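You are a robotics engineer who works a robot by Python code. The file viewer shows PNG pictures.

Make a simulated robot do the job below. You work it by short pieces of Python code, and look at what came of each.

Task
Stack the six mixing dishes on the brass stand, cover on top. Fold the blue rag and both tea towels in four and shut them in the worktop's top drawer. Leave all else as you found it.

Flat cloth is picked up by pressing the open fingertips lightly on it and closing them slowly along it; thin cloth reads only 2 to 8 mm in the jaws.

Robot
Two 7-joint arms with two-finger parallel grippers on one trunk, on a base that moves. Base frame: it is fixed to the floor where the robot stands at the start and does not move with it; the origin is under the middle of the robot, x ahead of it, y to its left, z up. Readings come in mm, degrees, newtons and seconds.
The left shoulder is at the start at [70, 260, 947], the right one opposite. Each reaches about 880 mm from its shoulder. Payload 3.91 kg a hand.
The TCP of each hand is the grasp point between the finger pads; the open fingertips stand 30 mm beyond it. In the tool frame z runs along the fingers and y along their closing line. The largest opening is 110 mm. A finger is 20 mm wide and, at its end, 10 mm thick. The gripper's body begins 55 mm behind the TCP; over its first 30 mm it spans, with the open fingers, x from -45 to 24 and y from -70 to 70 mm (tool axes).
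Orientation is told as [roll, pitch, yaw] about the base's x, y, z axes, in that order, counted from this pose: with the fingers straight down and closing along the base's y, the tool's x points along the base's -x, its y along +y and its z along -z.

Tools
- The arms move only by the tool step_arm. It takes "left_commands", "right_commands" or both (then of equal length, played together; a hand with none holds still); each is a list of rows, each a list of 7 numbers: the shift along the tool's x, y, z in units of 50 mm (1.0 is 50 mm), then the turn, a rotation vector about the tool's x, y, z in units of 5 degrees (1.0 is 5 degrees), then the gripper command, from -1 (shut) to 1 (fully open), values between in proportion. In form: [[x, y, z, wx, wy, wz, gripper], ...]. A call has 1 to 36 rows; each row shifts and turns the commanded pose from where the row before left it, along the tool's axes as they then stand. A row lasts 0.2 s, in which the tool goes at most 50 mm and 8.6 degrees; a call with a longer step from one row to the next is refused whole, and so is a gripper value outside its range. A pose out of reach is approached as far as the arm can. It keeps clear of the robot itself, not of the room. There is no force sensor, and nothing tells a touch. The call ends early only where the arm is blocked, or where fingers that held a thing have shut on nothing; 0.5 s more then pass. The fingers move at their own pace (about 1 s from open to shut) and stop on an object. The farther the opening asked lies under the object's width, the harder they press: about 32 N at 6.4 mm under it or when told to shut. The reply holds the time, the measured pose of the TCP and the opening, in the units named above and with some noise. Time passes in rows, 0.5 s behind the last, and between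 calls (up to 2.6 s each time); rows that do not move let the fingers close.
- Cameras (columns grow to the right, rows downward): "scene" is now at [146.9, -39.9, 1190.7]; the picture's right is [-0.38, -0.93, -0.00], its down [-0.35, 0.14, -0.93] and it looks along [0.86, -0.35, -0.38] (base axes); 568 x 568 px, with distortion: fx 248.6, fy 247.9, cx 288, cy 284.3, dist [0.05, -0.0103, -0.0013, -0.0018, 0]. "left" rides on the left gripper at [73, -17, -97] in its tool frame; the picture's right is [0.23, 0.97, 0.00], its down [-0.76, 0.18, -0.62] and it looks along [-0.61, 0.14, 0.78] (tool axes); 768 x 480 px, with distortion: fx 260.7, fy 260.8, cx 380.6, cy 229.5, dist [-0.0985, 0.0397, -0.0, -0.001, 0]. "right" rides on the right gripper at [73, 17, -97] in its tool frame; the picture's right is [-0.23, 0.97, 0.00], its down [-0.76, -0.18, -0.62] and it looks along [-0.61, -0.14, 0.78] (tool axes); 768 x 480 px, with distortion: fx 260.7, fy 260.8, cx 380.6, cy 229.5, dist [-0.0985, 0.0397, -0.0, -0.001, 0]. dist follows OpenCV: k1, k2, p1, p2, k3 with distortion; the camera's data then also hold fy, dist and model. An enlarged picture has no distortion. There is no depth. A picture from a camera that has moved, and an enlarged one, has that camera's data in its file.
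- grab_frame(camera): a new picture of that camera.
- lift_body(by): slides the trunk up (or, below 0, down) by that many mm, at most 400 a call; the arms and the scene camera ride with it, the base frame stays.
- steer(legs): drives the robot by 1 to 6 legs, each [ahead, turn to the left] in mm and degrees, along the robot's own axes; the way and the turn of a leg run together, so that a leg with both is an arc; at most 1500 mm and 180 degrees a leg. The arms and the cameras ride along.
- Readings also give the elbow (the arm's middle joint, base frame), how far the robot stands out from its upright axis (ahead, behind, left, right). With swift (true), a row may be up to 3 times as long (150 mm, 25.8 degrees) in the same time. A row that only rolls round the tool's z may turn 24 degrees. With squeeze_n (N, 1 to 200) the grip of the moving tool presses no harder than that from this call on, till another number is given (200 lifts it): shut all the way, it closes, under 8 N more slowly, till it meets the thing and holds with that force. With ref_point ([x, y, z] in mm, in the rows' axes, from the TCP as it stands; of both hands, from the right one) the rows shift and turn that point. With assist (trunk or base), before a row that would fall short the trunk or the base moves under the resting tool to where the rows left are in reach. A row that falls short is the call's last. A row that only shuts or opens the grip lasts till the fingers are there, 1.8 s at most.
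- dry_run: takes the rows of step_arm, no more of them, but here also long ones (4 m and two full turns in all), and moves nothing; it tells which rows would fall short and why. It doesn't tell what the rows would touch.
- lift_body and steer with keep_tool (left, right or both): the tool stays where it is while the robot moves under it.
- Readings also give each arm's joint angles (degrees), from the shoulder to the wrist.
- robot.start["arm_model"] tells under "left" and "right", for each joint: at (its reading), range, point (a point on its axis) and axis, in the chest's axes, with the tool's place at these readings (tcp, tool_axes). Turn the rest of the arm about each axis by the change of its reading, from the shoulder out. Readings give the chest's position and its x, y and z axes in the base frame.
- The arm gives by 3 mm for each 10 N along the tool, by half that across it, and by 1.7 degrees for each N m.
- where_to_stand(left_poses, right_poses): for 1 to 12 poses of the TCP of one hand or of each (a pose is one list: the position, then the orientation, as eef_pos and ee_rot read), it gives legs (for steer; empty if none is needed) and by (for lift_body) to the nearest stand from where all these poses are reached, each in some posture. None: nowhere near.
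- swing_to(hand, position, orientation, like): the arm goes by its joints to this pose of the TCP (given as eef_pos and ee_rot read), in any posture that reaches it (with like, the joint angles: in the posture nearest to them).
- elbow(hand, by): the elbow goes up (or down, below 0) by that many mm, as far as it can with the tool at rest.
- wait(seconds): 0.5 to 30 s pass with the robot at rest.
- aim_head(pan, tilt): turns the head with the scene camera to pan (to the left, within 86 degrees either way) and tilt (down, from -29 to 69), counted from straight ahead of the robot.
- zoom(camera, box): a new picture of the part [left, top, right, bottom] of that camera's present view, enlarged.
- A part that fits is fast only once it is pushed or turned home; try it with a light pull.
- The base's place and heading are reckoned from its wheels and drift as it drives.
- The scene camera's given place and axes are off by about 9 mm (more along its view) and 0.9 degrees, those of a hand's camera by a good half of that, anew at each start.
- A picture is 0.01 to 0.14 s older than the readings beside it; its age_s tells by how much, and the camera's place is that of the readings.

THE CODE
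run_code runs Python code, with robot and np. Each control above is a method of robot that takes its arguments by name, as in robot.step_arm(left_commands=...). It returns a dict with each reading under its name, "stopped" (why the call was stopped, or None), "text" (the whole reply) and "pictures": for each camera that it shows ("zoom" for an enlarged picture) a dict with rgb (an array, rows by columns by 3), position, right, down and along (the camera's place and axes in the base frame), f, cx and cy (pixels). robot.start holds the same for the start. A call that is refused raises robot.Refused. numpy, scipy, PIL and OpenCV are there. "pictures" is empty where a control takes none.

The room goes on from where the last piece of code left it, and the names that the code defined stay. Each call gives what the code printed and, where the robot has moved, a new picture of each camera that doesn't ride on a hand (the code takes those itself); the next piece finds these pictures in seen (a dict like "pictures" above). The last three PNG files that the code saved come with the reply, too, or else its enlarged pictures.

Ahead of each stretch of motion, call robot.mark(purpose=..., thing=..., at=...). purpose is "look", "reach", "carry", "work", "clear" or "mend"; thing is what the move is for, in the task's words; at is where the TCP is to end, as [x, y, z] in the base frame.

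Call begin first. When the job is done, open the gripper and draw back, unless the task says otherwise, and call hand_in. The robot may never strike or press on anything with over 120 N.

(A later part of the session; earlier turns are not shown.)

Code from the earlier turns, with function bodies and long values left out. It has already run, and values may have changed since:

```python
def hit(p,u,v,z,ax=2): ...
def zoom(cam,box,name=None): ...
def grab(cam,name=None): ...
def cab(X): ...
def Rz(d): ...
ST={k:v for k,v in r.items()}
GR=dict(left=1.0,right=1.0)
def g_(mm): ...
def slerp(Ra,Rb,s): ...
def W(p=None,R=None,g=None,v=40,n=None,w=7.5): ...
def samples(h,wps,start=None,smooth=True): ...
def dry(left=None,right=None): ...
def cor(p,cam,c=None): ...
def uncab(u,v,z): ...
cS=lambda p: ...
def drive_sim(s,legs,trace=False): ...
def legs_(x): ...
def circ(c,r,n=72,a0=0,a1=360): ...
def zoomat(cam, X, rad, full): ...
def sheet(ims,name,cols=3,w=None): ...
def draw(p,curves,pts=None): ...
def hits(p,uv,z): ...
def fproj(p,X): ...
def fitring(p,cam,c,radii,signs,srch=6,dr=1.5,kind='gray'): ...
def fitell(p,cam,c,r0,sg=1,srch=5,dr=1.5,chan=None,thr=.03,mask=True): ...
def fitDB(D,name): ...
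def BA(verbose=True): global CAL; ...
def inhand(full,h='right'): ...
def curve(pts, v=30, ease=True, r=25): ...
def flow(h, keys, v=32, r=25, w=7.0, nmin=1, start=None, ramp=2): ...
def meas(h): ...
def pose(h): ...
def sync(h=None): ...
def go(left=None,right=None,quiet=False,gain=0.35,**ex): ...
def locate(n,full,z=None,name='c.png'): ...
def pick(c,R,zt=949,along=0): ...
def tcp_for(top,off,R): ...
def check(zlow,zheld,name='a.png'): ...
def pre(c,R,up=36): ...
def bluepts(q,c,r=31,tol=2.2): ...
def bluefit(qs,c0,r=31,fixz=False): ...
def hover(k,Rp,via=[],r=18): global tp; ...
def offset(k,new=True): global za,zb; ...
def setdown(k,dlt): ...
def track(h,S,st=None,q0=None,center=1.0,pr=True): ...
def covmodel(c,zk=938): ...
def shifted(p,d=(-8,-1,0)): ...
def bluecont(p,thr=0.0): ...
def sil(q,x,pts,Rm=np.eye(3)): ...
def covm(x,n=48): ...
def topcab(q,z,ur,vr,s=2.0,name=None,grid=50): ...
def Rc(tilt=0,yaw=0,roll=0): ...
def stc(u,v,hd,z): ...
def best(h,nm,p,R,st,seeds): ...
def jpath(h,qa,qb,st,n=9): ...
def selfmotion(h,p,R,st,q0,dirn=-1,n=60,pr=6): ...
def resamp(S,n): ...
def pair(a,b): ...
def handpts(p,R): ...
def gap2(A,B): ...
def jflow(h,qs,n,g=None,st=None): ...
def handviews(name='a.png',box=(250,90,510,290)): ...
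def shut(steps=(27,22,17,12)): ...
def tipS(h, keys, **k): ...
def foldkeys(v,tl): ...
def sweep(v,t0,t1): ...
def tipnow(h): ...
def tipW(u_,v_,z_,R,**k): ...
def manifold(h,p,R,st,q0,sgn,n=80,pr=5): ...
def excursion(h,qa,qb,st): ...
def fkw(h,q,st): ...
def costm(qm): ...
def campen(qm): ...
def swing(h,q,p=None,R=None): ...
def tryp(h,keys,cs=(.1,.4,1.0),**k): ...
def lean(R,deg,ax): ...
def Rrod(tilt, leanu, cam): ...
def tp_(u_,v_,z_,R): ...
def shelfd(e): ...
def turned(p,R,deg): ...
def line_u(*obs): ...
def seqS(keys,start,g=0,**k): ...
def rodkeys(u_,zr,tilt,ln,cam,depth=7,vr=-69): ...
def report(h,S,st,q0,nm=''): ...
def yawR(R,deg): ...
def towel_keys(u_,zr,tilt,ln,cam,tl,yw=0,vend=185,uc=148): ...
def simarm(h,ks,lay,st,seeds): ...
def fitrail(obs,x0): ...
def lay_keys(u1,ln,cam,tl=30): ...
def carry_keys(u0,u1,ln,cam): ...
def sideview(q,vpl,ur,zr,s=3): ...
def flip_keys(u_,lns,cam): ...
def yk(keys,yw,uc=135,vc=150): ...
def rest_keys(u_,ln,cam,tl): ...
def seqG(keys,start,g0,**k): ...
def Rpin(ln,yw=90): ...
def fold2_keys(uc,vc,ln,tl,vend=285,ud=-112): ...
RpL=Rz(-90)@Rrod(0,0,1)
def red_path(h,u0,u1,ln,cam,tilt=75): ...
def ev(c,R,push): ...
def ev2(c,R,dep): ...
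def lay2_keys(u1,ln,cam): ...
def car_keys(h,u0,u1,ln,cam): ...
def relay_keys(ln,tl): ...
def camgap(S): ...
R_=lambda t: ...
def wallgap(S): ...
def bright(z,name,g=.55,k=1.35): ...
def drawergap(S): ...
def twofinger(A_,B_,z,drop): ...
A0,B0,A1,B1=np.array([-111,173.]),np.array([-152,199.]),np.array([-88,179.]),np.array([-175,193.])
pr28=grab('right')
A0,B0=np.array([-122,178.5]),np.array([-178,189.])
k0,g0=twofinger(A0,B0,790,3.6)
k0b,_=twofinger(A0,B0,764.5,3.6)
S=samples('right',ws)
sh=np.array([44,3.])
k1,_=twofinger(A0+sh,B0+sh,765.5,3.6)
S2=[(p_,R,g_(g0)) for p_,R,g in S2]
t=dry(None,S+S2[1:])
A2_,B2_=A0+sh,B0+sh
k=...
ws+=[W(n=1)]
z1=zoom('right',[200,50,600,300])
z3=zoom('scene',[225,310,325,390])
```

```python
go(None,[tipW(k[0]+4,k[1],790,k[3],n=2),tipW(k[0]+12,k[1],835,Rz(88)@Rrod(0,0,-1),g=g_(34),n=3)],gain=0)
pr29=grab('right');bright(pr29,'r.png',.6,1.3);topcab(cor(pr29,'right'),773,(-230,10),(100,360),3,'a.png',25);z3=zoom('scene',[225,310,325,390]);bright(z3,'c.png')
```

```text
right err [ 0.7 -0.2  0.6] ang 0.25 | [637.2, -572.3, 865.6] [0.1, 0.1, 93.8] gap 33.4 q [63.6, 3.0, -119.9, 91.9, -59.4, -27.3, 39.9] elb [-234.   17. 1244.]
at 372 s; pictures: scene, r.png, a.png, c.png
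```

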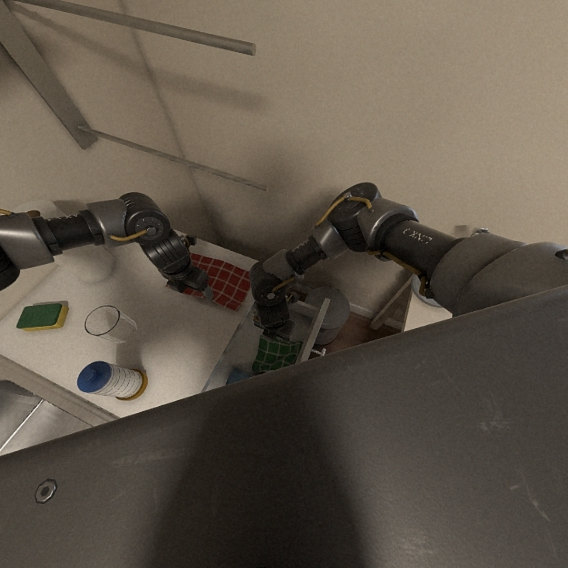

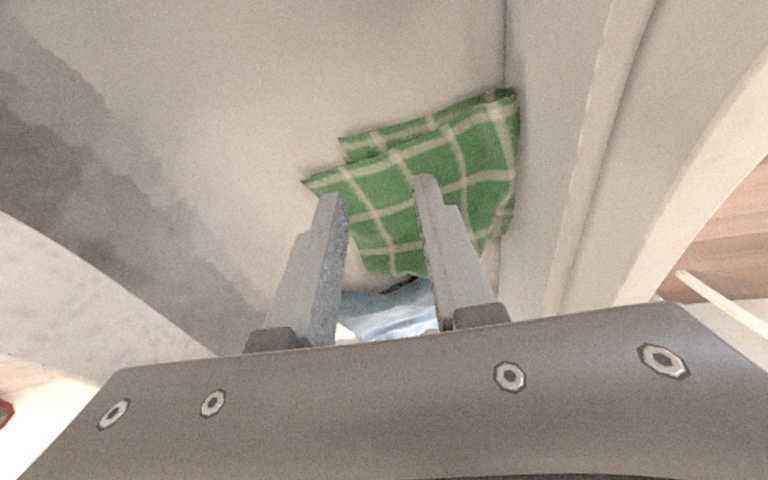

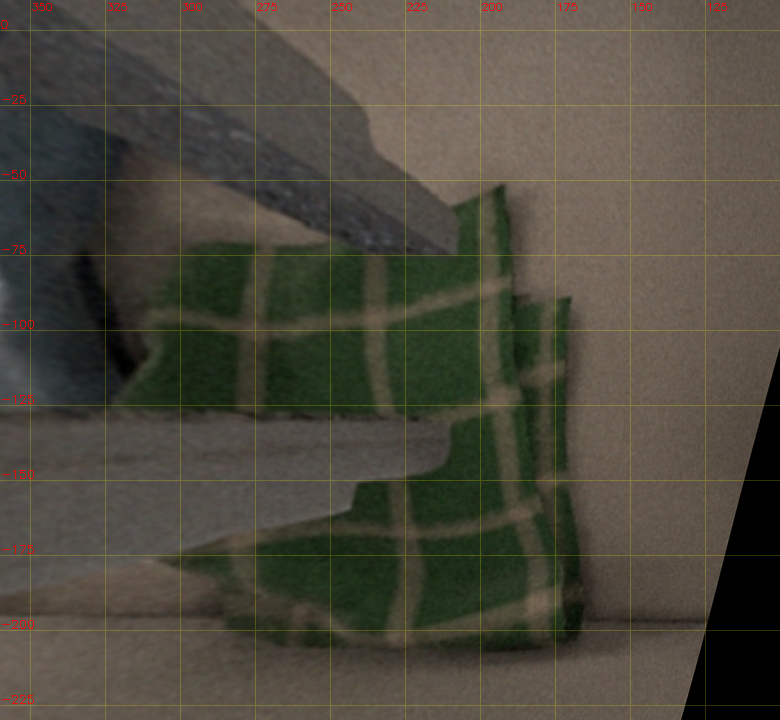

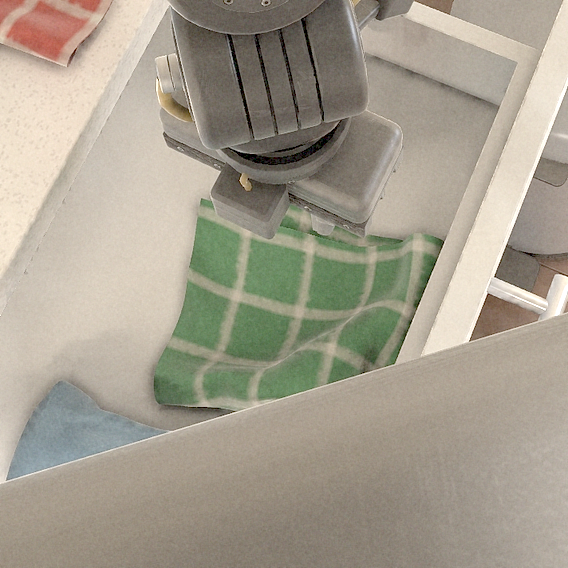

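```python
Rv=Rz(90)@Rrod(0,0,-1)
def twofingerB(A_,B_,z):
    # B is the finger on the +u side here; both at one height
    k,g=twofinger(B_,A_,z,0.0);return k,g
A0,B0=np.array([-118-27,176.]),np.array([-62-27,204.])
kk,gg=twofingerB(A0,B0,806)
S=tipS('right',[(-160,135,842,Rv),(-196,130,842,Rv)],v=16,r=8,ramp=1)
S2=seqG([(-170,140,846,Rv),(*kk[:2],822,kk[3],g_(gg)),kk],S[-1],GR['right'],v=24,r=15)
print(gg,np.round(kk[:3]))
t=dry(None,S+S2[1:])
if 'every row' in t:
    robot.mark(purpose='mend',thing="worktop's top drawer",at=[float(x) for x in S[-1][0]])
    go(None,S+S2[1:],gain=0.2)
    pr30=grab('right');bright(pr30,'r.png',.6,1.3);topcab(cor(pr30,'right'),772,(-240,0),(100,360),3,'a.png',25)
```

```text
52.609903369994115 [-117.  190.  806.]
dry 16 every row is in reach
right err [ 0.6  0.3 -0.6] ang 0.23 | [633.4, -570.0, 835.4] [0.1, -0.2, 122.5] gap 52.5 q [62.6, 0.9, -125.7, 87.2, -52.8, -25.5, 9.2] elb [-226.   29. 1236.]
at 376 s; pictures: scene, r.png, a.png
```

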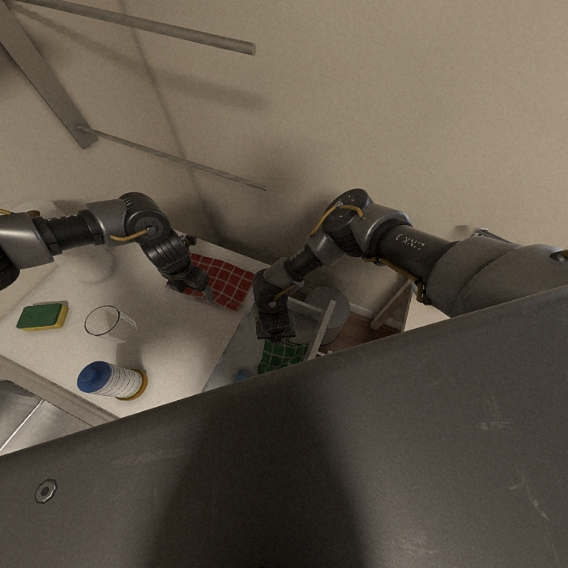

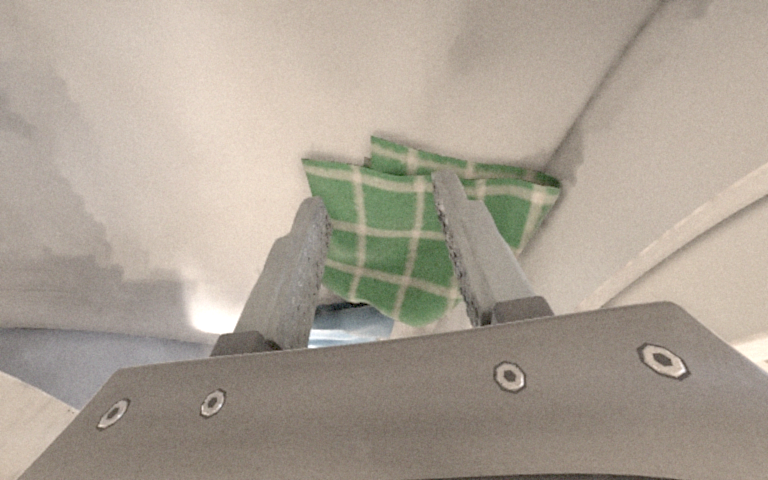

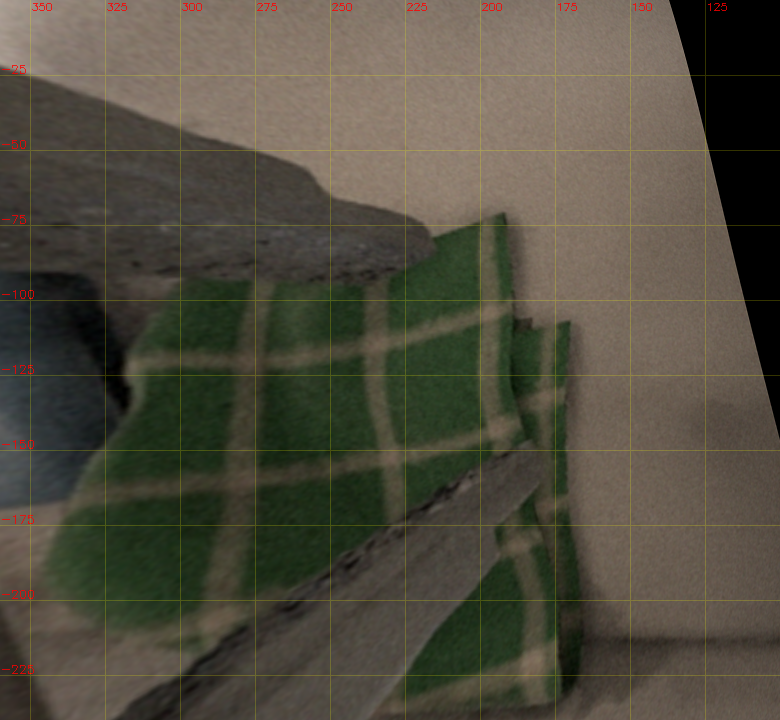

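```python
A0,B0=np.array([-152,174.]),np.array([-80,201.]);A1,B1=A0+[42,0],B0+[18,-2]
k0,g0=twofingerB(A0,B0,767.5)
ws=[tipW(k0[0],k0[1],795,k0[3],g=g_(g0),n=2),tipW(k0[0],k0[1],775,k0[3],n=2),tipW(*k0,n=2),W(n=1)]
for s in np.linspace(0,1,7)[1:]:
    k,g=twofingerB(A0+(A1-A0)*s,B0+(B1-B0)*s,767.5);ws.append(tipW(*k,g=g_(g),n=1))
ws+=[W(n=2),tipW(k[0],k[1],790,k[3],n=2),tipW(k[0]-22,k[1]-12,845,Rz(95)@Rrod(0,0,-1),n=3)]
S=samples('right',ws);dg=drawergap(S);print(dg,g0,g)
t=dry(None,S)
if 'every row' in t and dg.min()>6:
    robot.mark(purpose='mend',thing='green tea towel',at=[float(x) for x in tp_(*k)])
    go(None,S,gain=0)
    pr31=grab('right');bright(pr31,'r.png',.6,1.3);topcab(cor(pr31,'right'),772,(-240,0),(100,360),3,'a.png',25);z3=zoom('scene',[225,310,325,390]);bright(z3,'c.png')
```

```text
[27.  6. 31.] 66.89603370785778 44.120236510939236
dry 20 every row is in reach
at 376 s; pictures: scene
```

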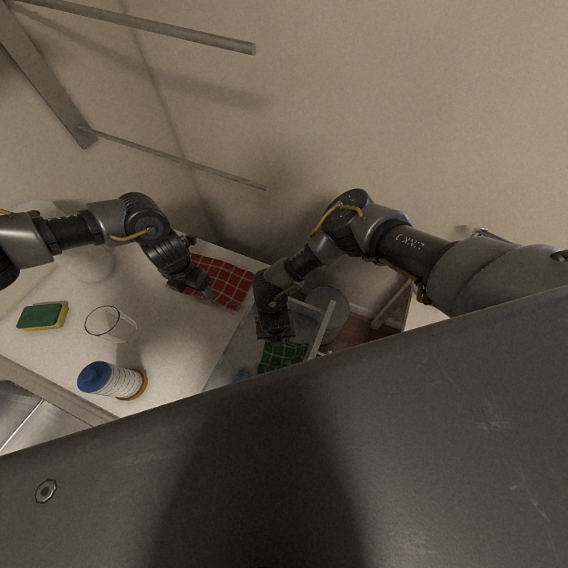

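```python
A1,B1=A0+[36,0],B0+[12,-2]
ws=[tipW(k0[0],k0[1],795,k0[3],g=g_(g0),n=2),tipW(k0[0],k0[1],775,k0[3],n=2),tipW(*k0,n=2),W(n=1)]
for s in np.linspace(0,1,7)[1:]:
    k,g=twofingerB(A0+(A1-A0)*s,B0+(B1-B0)*s,767.5);ws.append(tipW(*k,g=g_(g),n=1))
ws+=[W(n=2),tipW(k[0]-2,k[1],790,k[3],n=2),tipW(k[0]-22,k[1]-12,845,Rz(95)@Rrod(0,0,-1),n=3)]
S=samples('right',ws);dg=drawergap(S);print(dg,g0,g)
if dg.min()>9:
    robot.mark(purpose='mend',thing='green tea towel',at=[float(x) for x in tp_(*k)])
    go(None,S,gain=0)
    pr31=grab('right');bright(pr31,'r.png',.6,1.3);topcab(cor(pr31,'right'),772,(-240,0),(100,360),3,'a.png',25);z3=zoom('scene',[225,310,325,390]);bright(z3,'c.png')
```

```text
[27. 12. 31.] 66.89603370785778 44.120236510939236
right err [0.4 0.4 0.6] ang 0.3 | [637.8, -585.0, 875.6] [-0.2, 0.2, 100.9] gap 43.0 q [63.2, 5.8, -115.7, 93.3, -62.8, -28.4, 31.1] elb [-247.    6. 1242.]
at 380 s; pictures: scene, r.png, a.png, c.png
```

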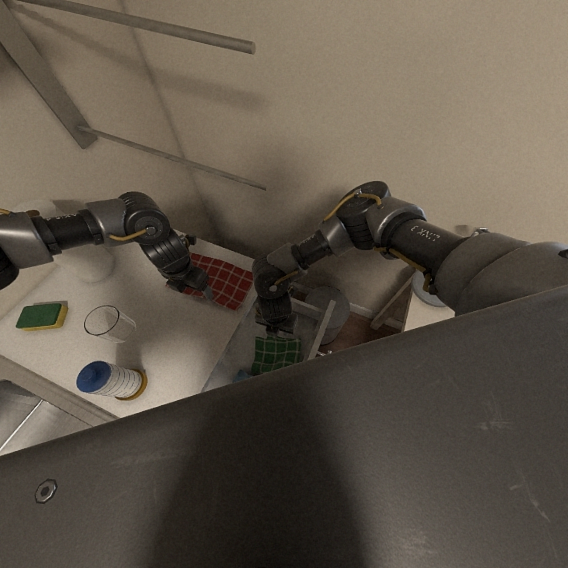

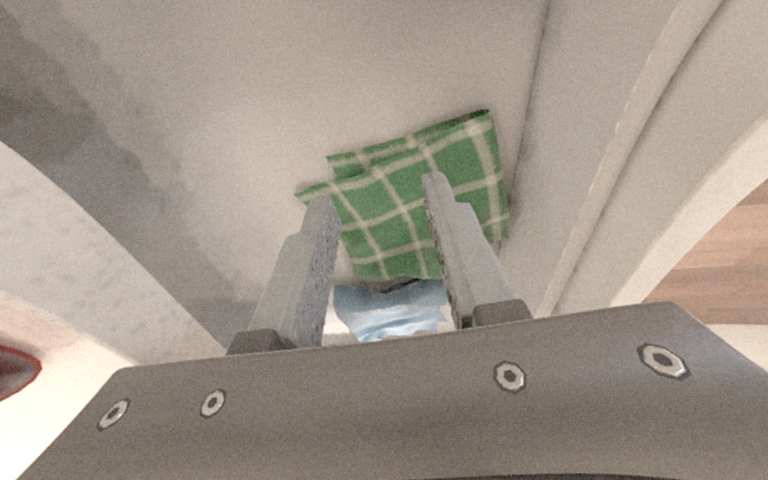

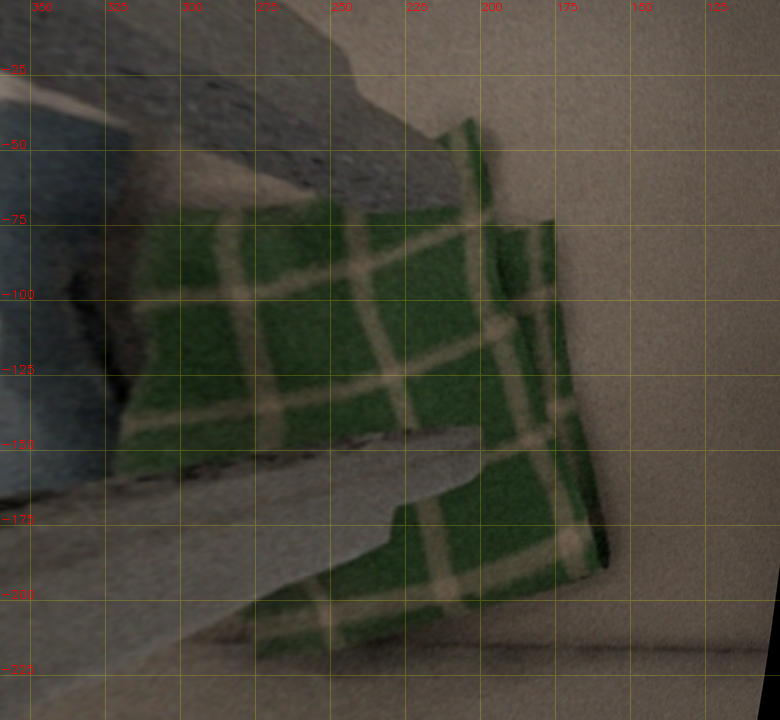

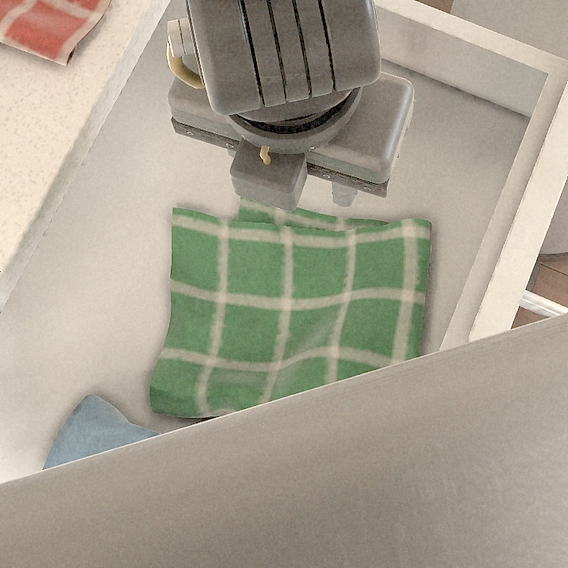

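```python
pl21=grab('left');q=cor(pl21,'left')
for nm,a,b in (('s4 at closed edge',392,178),('s4 mid',410,108),('s4 hem side',430,24),('s3 closed',331,168),('s5 closed',453,190),('s2 closed',263,162),('far corner',184,151),('near corner',561,208)): print(nm,cab(hit(q,a,b,915)))
Rpush=Rrod(0,40,-1)
S=tipS('right',[(-140,170,935,slerp(pose('right')[1],Rpush,.4),g_(14)),(-300,215,950,slerp(pose('right')[1],Rpush,.9)),(-345,250,880,Rpush)],v=34,r=40)
S2=seqG([(-330,258,800,Rpush),(-15,258,795,Rpush)],S[-1],g_(14),v=40,r=15)
o=track('right',S+S2[1:],center=.4,pr=False)
for (p_,R,g),x in list(zip(S+S2[1:],o))[::3]+[(S2[-1],o[-1])]: print('R',np.round(cab(p_+30*R[:,2])),'e',x[0].round(),'elb',x[2:5].round(),x[5:].round())
dry(None,S+S2[1:])
```

```text
s4 at closed edge [127.3 191.6 915. ]
s4 mid [128.5 149.4 915. ]
s4 hem side [130.2 112.  915. ]
s3 closed [164.9 193.3 915. ]
s5 closed [ 86.9 190.8 915. ]
s2 closed [205.7 198.1 915. ]
far corner [252.7 200.8 915. ]
near corner [  5.8 185.8 915. ]
R [-114.  175.  845.] e 0.0 elb [-247.    6. 1242.] [  63.    6. -116.   93.  -63.  -28.   31.]
R [-122.  173.  874.] e 0.0 elb [-283.  -24. 1251.] [  64.   13. -112.  102.  -61.  -30.   41.]
R [-138.  172.  916.] e 0.0 elb [-344.  -55. 1259.] [  64.   24. -108.  115.  -57.  -34.   56.]
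R [-187.  183.  939.] e 0.0 elb [-439.  -64. 1245.] [  57.   37. -105.  129.  -46.  -45.   62.]
R [-248.  200.  945.] e 0.0 elb [-586.  -18. 1219.] [ 35.  54. -98. 136. -15. -52.  39.]
R [-311.  224.  930.] e 0.0 elb [-687.   64. 1213.] [  3.  61. -90. 135.  25. -40.  10.]
R [-345.  250.  880.] e 0.0 elb [-702.  103. 1197.] [ -8.  57. -91. 124.  35. -27.  10.]
R [-328.  258.  804.] e 0.0 elb [-671.  123. 1154.] [ -6.  49. -90. 108.  31. -22.  16.]
R [-211.  258.  798.] e 0.0 elb [-596.  130. 1104.] [  2.  37. -86. 105.  22. -33.  19.]
R [-93. 258. 796.] e 0.0 elb [-501.  140. 1072.] [ 10.  23. -82.  96.  12. -40.  26.]
R [-15. 258. 795.] e 0.0 elb [-431.  153. 1064.] [ 15.  14. -79.  86.   5. -41.  29.]
R [-15. 258. 795.] e 0.0 elb [-431.  153. 1064.] [ 15.  14. -79.  86.   5. -41.  29.]
dry 30 every row is in reach
at 380 s; pictures: scene
```

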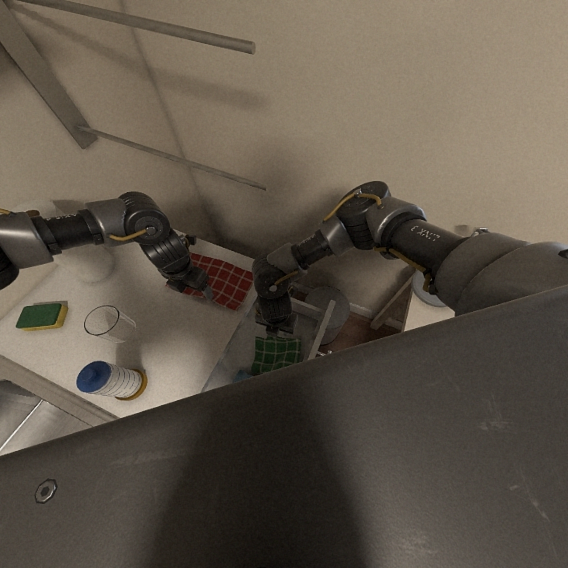

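```python
Rr0=pose('right')[1]
S=tipS('right',[(-128,225,925,slerp(Rr0,Rpush,.4),g_(14)),(-290,265,945,slerp(Rr0,Rpush,.9)),(-340,262,885,Rpush)],v=34,r=40)
o=track('right',S,center=.4,pr=False);print('lamp',np.linalg.norm(o[:,2:5]-[-680,-165,1090],axis=1).min(),o[:,1].min(),drawergap(S))
t=dry(None,S)
if 'every row' in t:
    robot.mark(purpose='clear',thing='green tea towel',at=[float(x) for x in S[-1][0]])
    go(None,S,gain=0.3)
    robot.mark(purpose='work',thing='red tea towel',at=[float(x) for x in tp_(131,182,910.3,RpL)])
    go([tipW(131,182,920,RpL,n=3),tipW(131,182,910.3,RpL,n=2),W(g=g_(56),n=1),W(g=g_(35),n=1),W(g=g_(14),n=1),
        tipW(131,181,921,RpL,n=1),tipW(131,179,926,RpL,g=g_(46),n=2),tipW(131,150,932,RpL,n=2),tipW(131,120,927,RpL,n=2)],None,gain=0)
    pl32=grab('left','l.png');zs=zoom('scene',[150,225,280,355],'a.png');topcab(cS(zs),915,(-10,290),(0,240),2.6,'b.png',25);print(tipnow('left'))
```

```text
lamp 227.43680867437908 5.79431047669928 [ 39.  40. 102.]
dry 18 every row is in reach
right err [-0.3 -0.4  0.4] ang 0.25 | [384.0, -524.4, 908.4] [-0.1, -40.0, 6.3] gap 13.9 q [-16.1, 55.6, -80.0, 125.6, 30.9, -28.0, 6.0] elb [-716.  132. 1195.]
left err [-1.1 -2.4  0.3] ang 0.1 | [885.6, -616.4, 957.3] [0.0, 0.0, 95.9] gap 45.8 q [74.3, 6.1, -105.7, 64.2, -67.7, -6.7, -70.3] elb [ 192.  325. 1315.]
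[129.6 117.7 927.3]
at 390 s; pictures: scene, l.png, a.png, b.png
```

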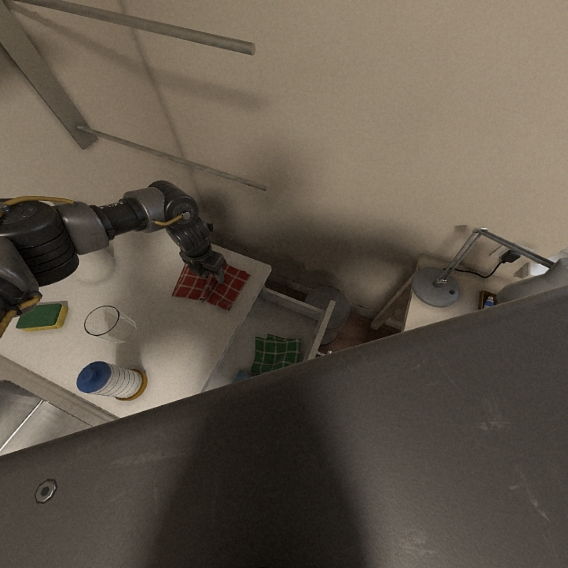

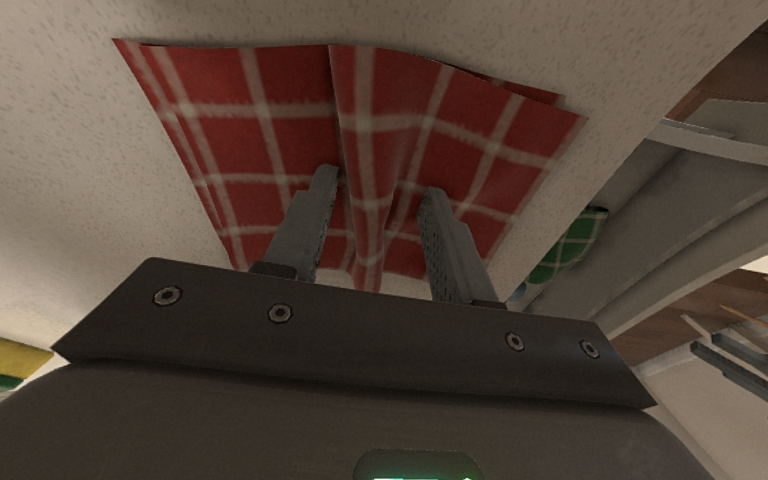

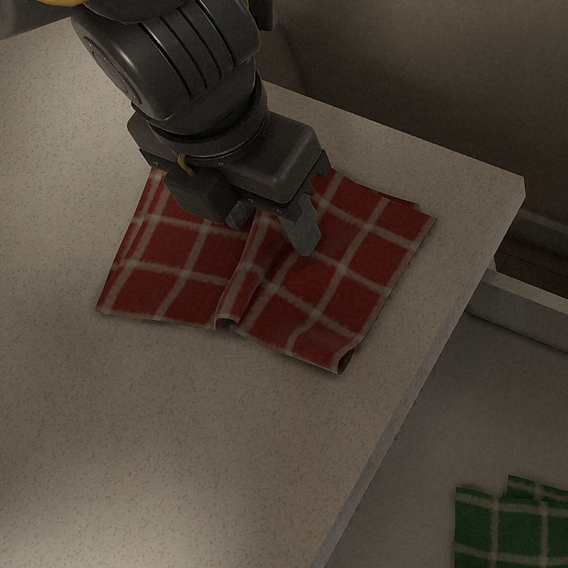

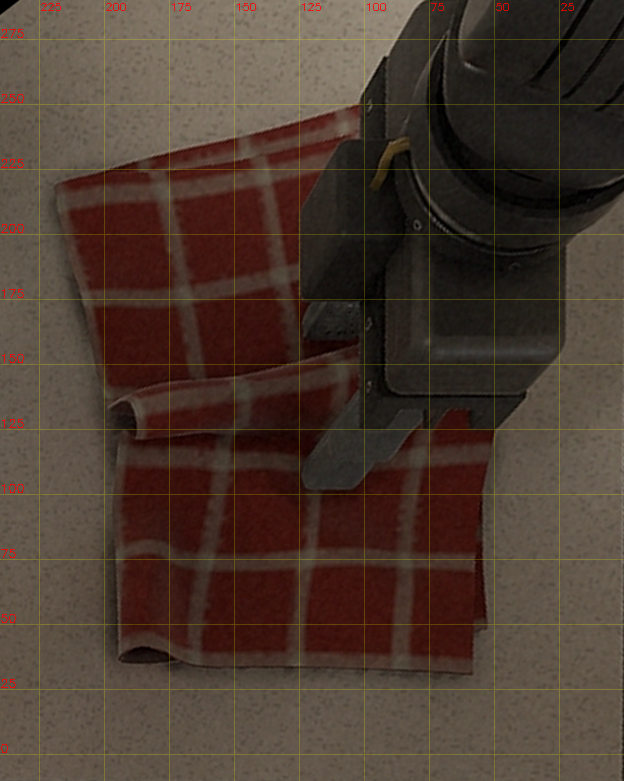

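```python
sync('left')
robot.mark(purpose='reach',thing='red tea towel',at=[float(x) for x in tp_(134,121,913,RpL)])
go([tipW(133,121,917,RpL,n=2),tipW(134,121,913,RpL,g=g_(30),n=2)]+shut((18,)),None,gain=0)
gp=ST['left_finger_gap'];za=zoom('left',[230,10,550,260],'a.png')
if gp>=3.0:
    robot.mark(purpose='work',thing='red tea towel',at=[float(x) for x in tp_(128,121,1030,RpL)])
    go(tipS('left',[(134,121,960,RpL),(128,121,1030,RpL)],v=18),None,gain=0.2)
pl33=grab('left','l.png');zs=zoom('scene',[160,215,260,315],'b.png');print(gp,tipnow('left'))
```

```text
left err [-0.1  0.8  0.1] ang 0.14 | [889.5, -611.9, 943.1] [-0.1, 0.0, 95.9] gap 3.1 q [73.0, 6.2, -106.5, 62.7, -66.2, -6.9, -71.8] elb [ 191.  327. 1307.]
left err [0.  0.9 0.3] ang 0.17 | [883.7, -612.4, 1060.3] [-0.1, 0.1, 95.9] gap 3.1 q [88.6, 9.0, -109.4, 80.6, -70.3, 1.6, -57.2] elb [ 217.  325. 1405.]
3.1 [ 128.2  121.8 1030.3]
at 396 s; pictures: scene, a.png, l.png, b.png
```

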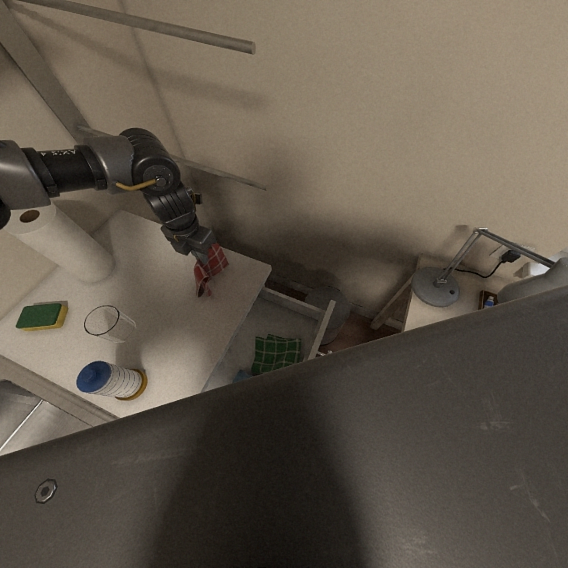

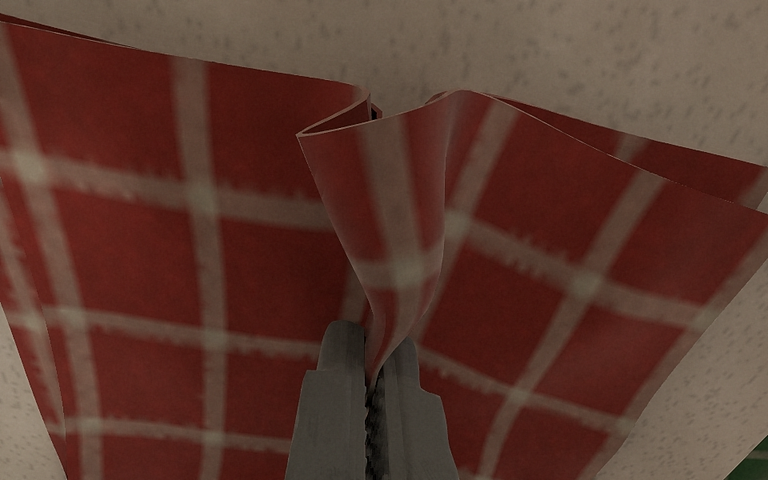

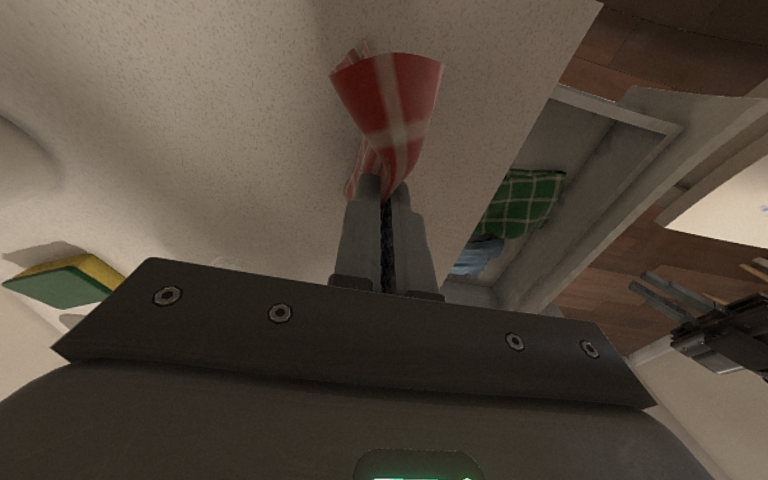

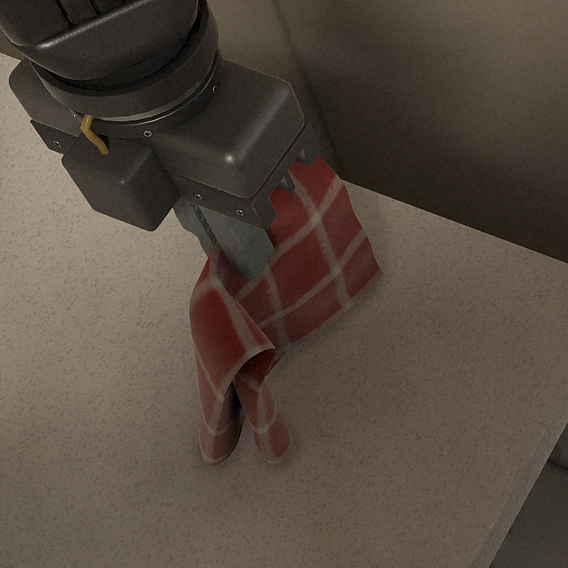

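```python
def gapsL(S,front=-214):
    m=[1e9]*3
    for p_,R,g in S:
        pts=[p_+R@np.array([x,y,z]) for x in(-45,24) for y in(-70,70) for z in(-55,-85)]+[p_+R@np.array([84+a,-17+b,-111+c]) for a in(-20,20) for b in(-20,20) for c in(-20,20)]+[p_+R@np.array([x,y,z]) for x in(-10,10) for y,z in((-12,30),(12,30),(-17,8),(17,8),(-22,-50),(22,-50))]
        for X in pts:
            c=cab(X)
            m[0]=min(m[0],np.hypot(max(0,c[0]-front),max(0,c[2]-858)),np.hypot(max(0,c[0]-front+14),max(0,c[2]-872)))
            m[1]=min(m[1],np.hypot(max(0,-7-c[0]),max(0,c[2]-910,880-c[2])))
            if c[0]<30: m[2]=min(m[2],np.hypot(max(0,c[1]-72,61-c[1]),max(0,c[2]-858)))
    return np.round(m)
RL=lambda t:Rrod(t,-4,-1)
for tl,vo in ((34,0),(40,0)):
    S=tipS('left',[(20,90,1048,Rrod(0,0,1)@np.eye(3) if False else slerp(RpL,RL(tl),.5)),(-96,25,1035,slerp(RpL,RL(tl),.95)),(-98,vo,884,RL(tl))],v=30,r=50)
    S2=seqG([(-98,92,877,RL(tl)),(-98,118,825,RL(33)),(-98,140,797,RL(31)),(-98,158,792,RL(30))],S[-1],-1,v=17,r=15)
    o=track('left',S+S2[1:],center=.4,pr=False);print(tl,'e%.0f m%.0f'%(o[:,0].max(),o[:,1].min()),o[o[:,1].argmin(),5:].round(),o[-1,2:].round(),gapsL(S+S2),len(S)+len(S2))
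    dry((S+S2[1:])[:37],None)
```

```text
34 e0 m12 [  67.  -11. -124.   70.  -24.  -30. -147.] [ 127.  352. 1194.   56.    0. -132.   84.  -11.  -44. -157.] [45. 38. 14.] 36
dry 34 every row is in reach
40 e0 m13 [  66.  -10. -128.   72.  -15.  -35. -151.] [ 127.  352. 1194.   56.    0. -132.   84.  -11.  -44. -157.] [45. 38. 13.] 37
dry 35 every row is in reach
at 397 s; pictures: scene
```

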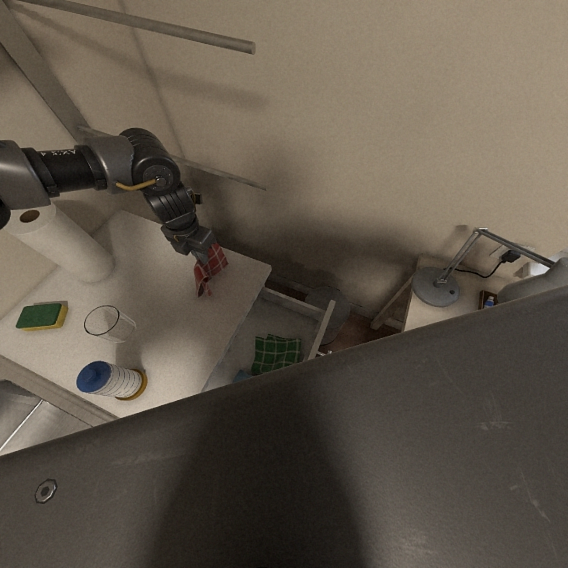

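```python
tl=35
S=tipS('left',[(20,90,1048,slerp(RpL,RL(tl),.5)),(-96,20,1035,slerp(RpL,RL(tl),.95)),(-98,-2,886,RL(tl))],v=30,r=50)
t=dry(S,None)
if 'every row' in t:
    robot.mark(purpose='carry',thing='red tea towel',at=[float(x) for x in tp_(-98,158,792,RL(30))])
    go(S,None,gain=0.2)
    pl34=grab('left');bright(pl34,'l.png',.7,1.2);zs=zoom('scene',[240,255,340,355]);bright(zs,'a.png',.7,1.2);pr34=grab('right');bright(pr34,'r.png',.7,1.2);print(tipnow('left'))
```

```text
dry 20 every row is in reach
left err [0.3 0.7 0.2] ang 0.28 | [672.3, -741.2, 910.7] [-35.2, 3.5, 3.8] gap 3.1 q [68.7, -12.1, -127.5, 70.3, -22.0, -29.9, -144.8] elb [  84.  276. 1275.]
[-97.7  -1.3 886.2]
at 403 s; pictures: scene, l.png, a.png, r.png
```

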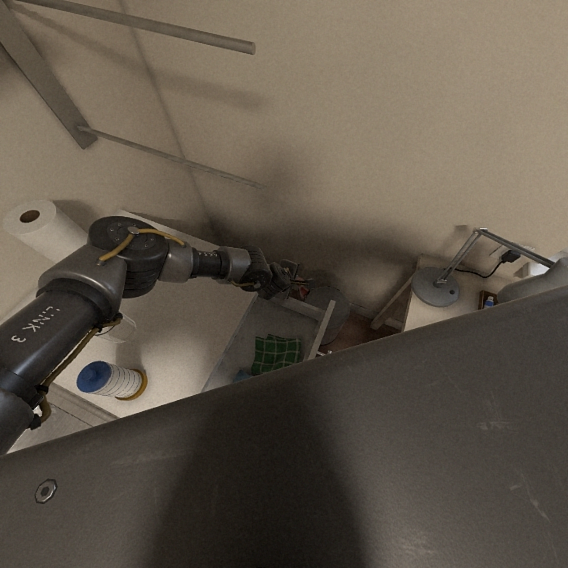

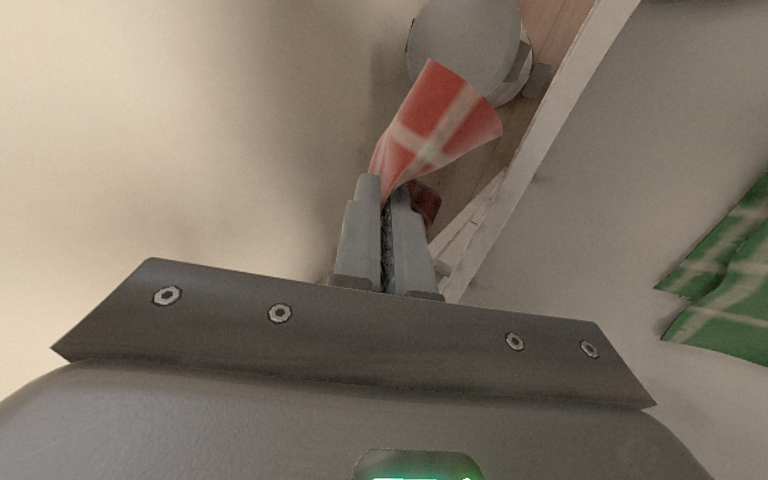

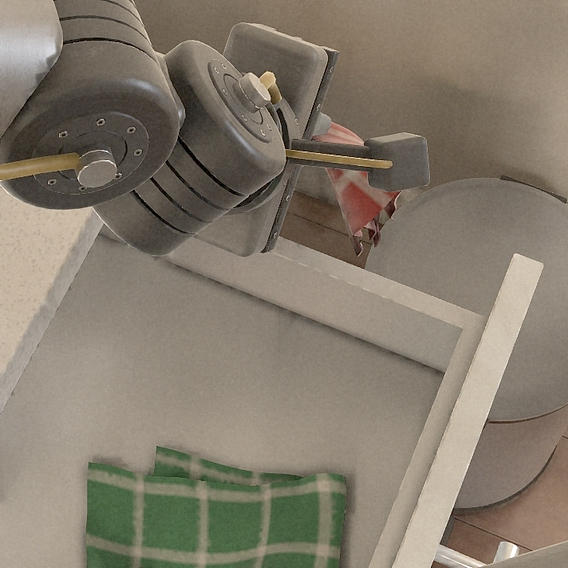

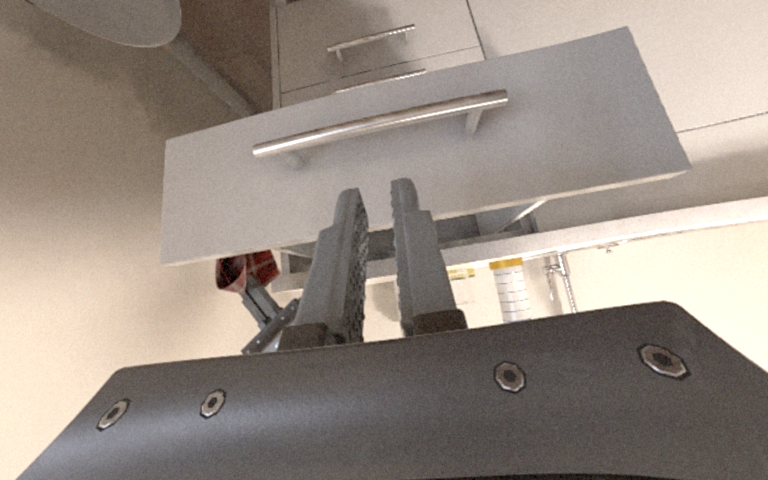

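```python
S2=tipS('left',[(-98,92,877,RL(35)),(-98,118,825,RL(33)),(-98,140,797,RL(31)),(-98,160,791,RL(30))],v=16,r=15)
print(gapsL(S2));t=dry(S2,None)
if 'every row' in t:
    go(S2,None,gain=0.2)
    pl35=grab('left');bright(pl35,'l.png',.6,1.3);zs=zoom('scene',[235,280,335,380]);bright(zs,'a.png',.6,1.3);print(tipnow('left'))
```

```text
[45. 38. 15.]
dry 15 every row is in reach
left err [-0.2  0.9  0.4] ang 0.26 | [655.1, -582.1, 817.3] [-30.0, 3.7, 4.1] gap 3.1 q [58.6, -3.0, -138.0, 84.1, -10.2, -43.7, -149.8] elb [ 119.  333. 1209.]
[-98.2 161.  791.4]
at 407 s; pictures: scene, l.png, a.png
```

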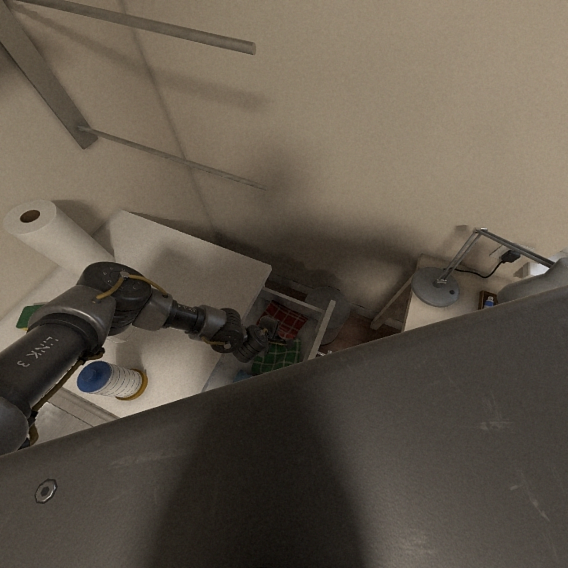

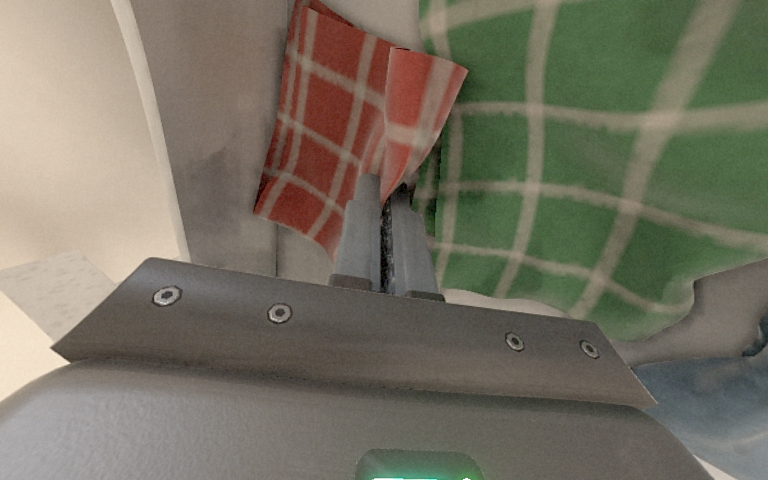

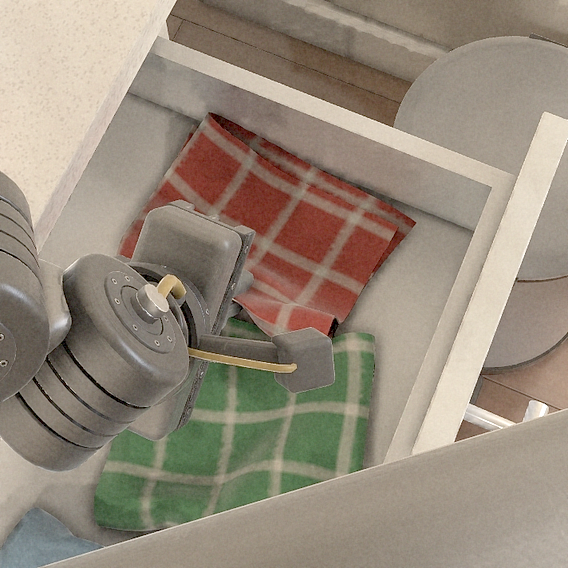

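```python
go([tipW(-98,168,795,RL(30),n=2)],None,gain=0.2)
SL=samples('left',[tipW(-98,169,799,RL(30),g=g_(20),n=2)])
a=seqG([(-98,192,809,RL(28)),(-98,222,814,RL(24)),(-98,215,885,RL(14))],SL[-1],g_(20),v=16,r=12,ramp=1)
A=SL+a[1:];print(gapsL(A));t=dry(A,None)
if 'every row' in t:
    robot.mark(purpose='clear',thing='red tea towel',at=[float(x) for x in A[-1][0]])
    go(A,None,gain=0.2)
    pl36=grab('left');bright(pl36,'l.png',.6,1.3);zs=zoom('scene',[235,280,335,380]);bright(zs,'a.png',.6,1.3);topcab(cor(pl36,'left'),778,(-240,0),(40,470),2.2,'b.png',25)
```

```text
left err [0.6 0.4 0.6] ang 0.31 | [655.1, -574.7, 821.5] [-30.0, 3.7, 4.2] gap 3.1 q [59.0, -2.3, -138.4, 86.4, -9.9, -45.1, -149.7] elb [ 124.  335. 1211.]
[48. 38. 85.]
dry 11 every row is in reach
left err [ 0.1  1.  -0. ] ang 0.25 | [650.5, -535.0, 914.0] [-14.1, 3.8, 4.8] gap 20.2 q [65.9, 0.3, -119.1, 103.3, -54.0, -40.3, -124.3] elb [ 149.  320. 1258.]
at 410 s; pictures: scene, l.png, a.png, b.png
```

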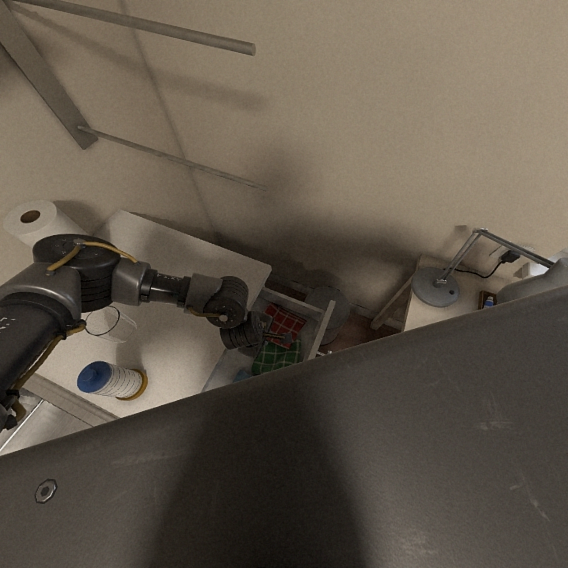

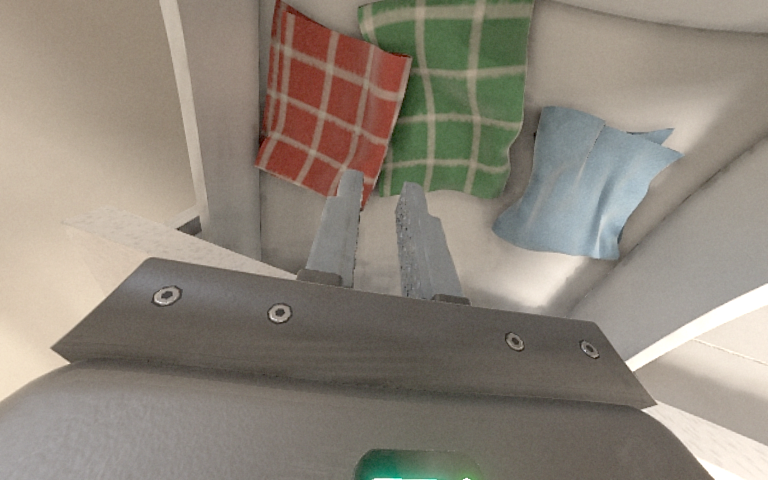

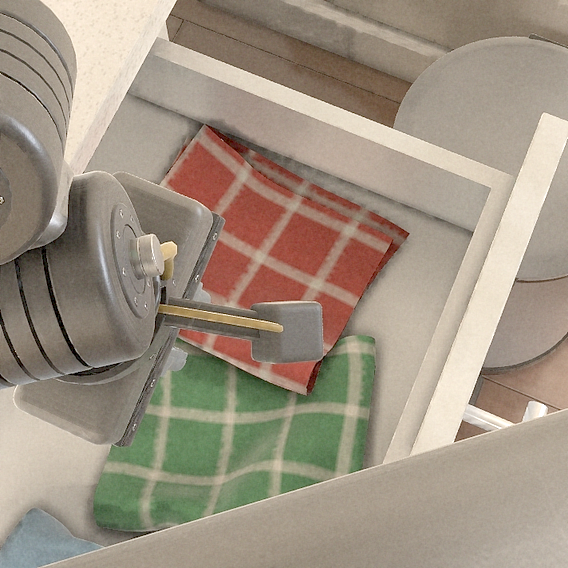

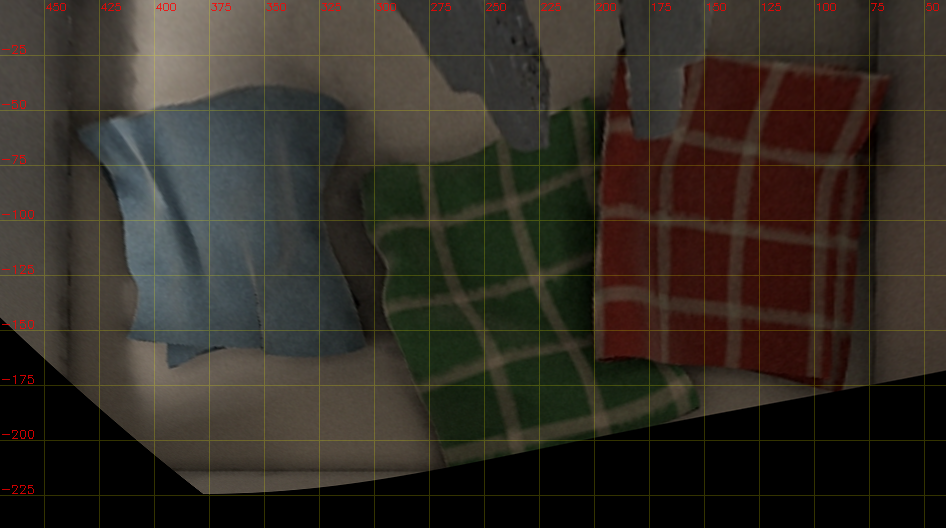

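```python
z1=zoom('scene',[262,296,314,348]);bright(z1,'a.png',.55,1.35);z2=zoom('left',[235,0,435,210]);bright(z2,'b.png',.55,1.35);z3=zoom('left',[480,90,700,270]);bright(z3,'c.png',.6,1.3)
```

```text
at 410 s; pictures: a.png, b.png, c.png
```

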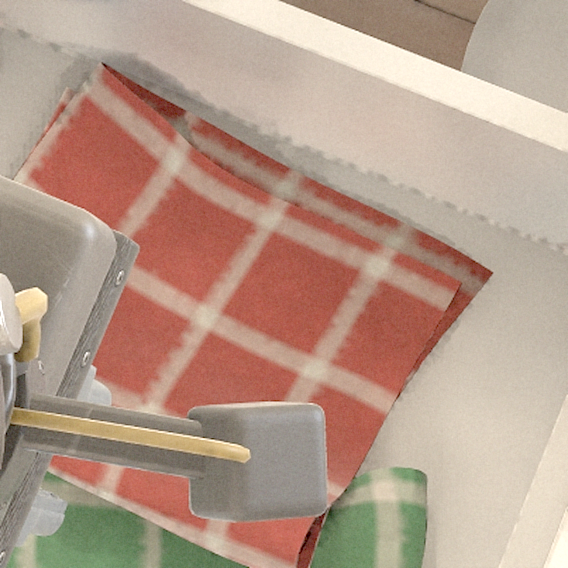

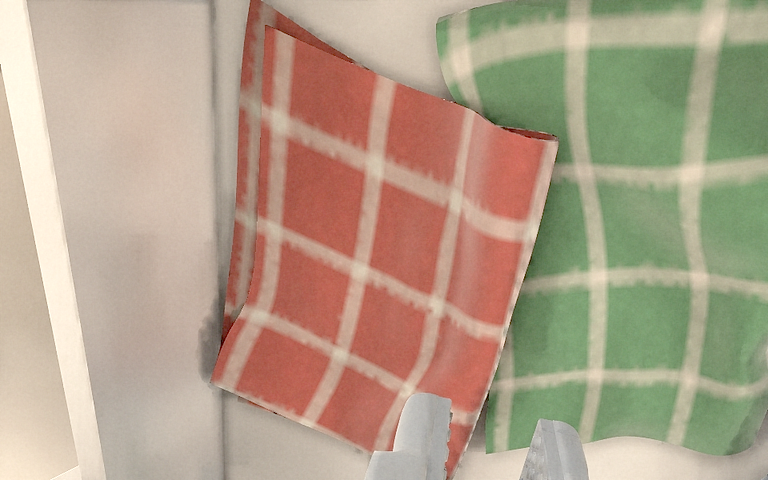

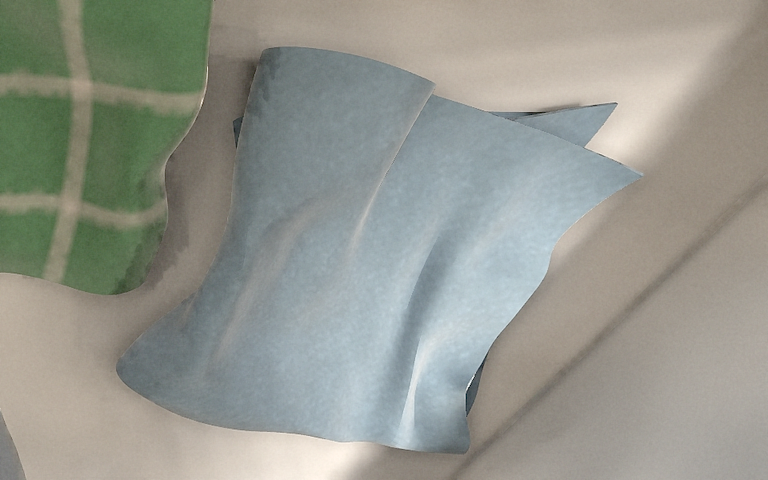

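```python
pr34=grab('right');q=cor(pr34,'right');e1=cab(hit(q,254,151,806));e2=cab(hit(q,507,97,806));print(e1,e2,(e1+e2)/2)
ub=(e1[0]+e2[0])/2
a=tipS('left',[(-80,215,975,RL(12),g_(80)),(20,200,1070,Rz(30)@Rrod(15,0,-1))],v=30,r=40)
b=tipS('right',[(-318,259,815,Rpush),(-306,258,786,Rpush)],v=18,r=15)
A,B=pair(a,b);print(gap2(A,B),gapsL(A));t=dry(A,B)
if 'every row' in t and -295<ub<-275:
    robot.mark(purpose='reach',thing="worktop's top drawer",at=[float(x) for x in B[-1][0]])
    go(A,B,gain=0.3)
    pr37=grab('right');bright(pr37,'r.png',.8,1.1);zs=zoom('scene',[225,280,335,390]);bright(zs,'a.png',.6,1.3);print(tipnow('right'))
```

```text
[-291.1  162.   806. ] [-286.3  360.5  806. ] [-288.7  261.2  806. ]
172.6547333078486 [109.  55. 135.]
dry 10 every row is in reach
left err [1.  0.4 0.2] ang 0.14 | [764.4, -539.3, 1099.2] [-14.9, 0.0, 35.9] gap 80.0 q [97.0, 3.7, -114.8, 123.3, -70.4, -21.2, -71.6] elb [ 191.  304. 1458.]
right err [ 0.9  0.2 -0.5] ang 0.18 | [419.4, -524.2, 808.5] [-0.1, -40.0, 5.9] gap 13.9 q [-9.5, 44.8, -80.2, 104.6, 24.0, -21.4, 15.1] elb [-665.  148. 1138.]
[-305.1  258.   785.5]
at 413 s; pictures: scene, r.png, a.png
```

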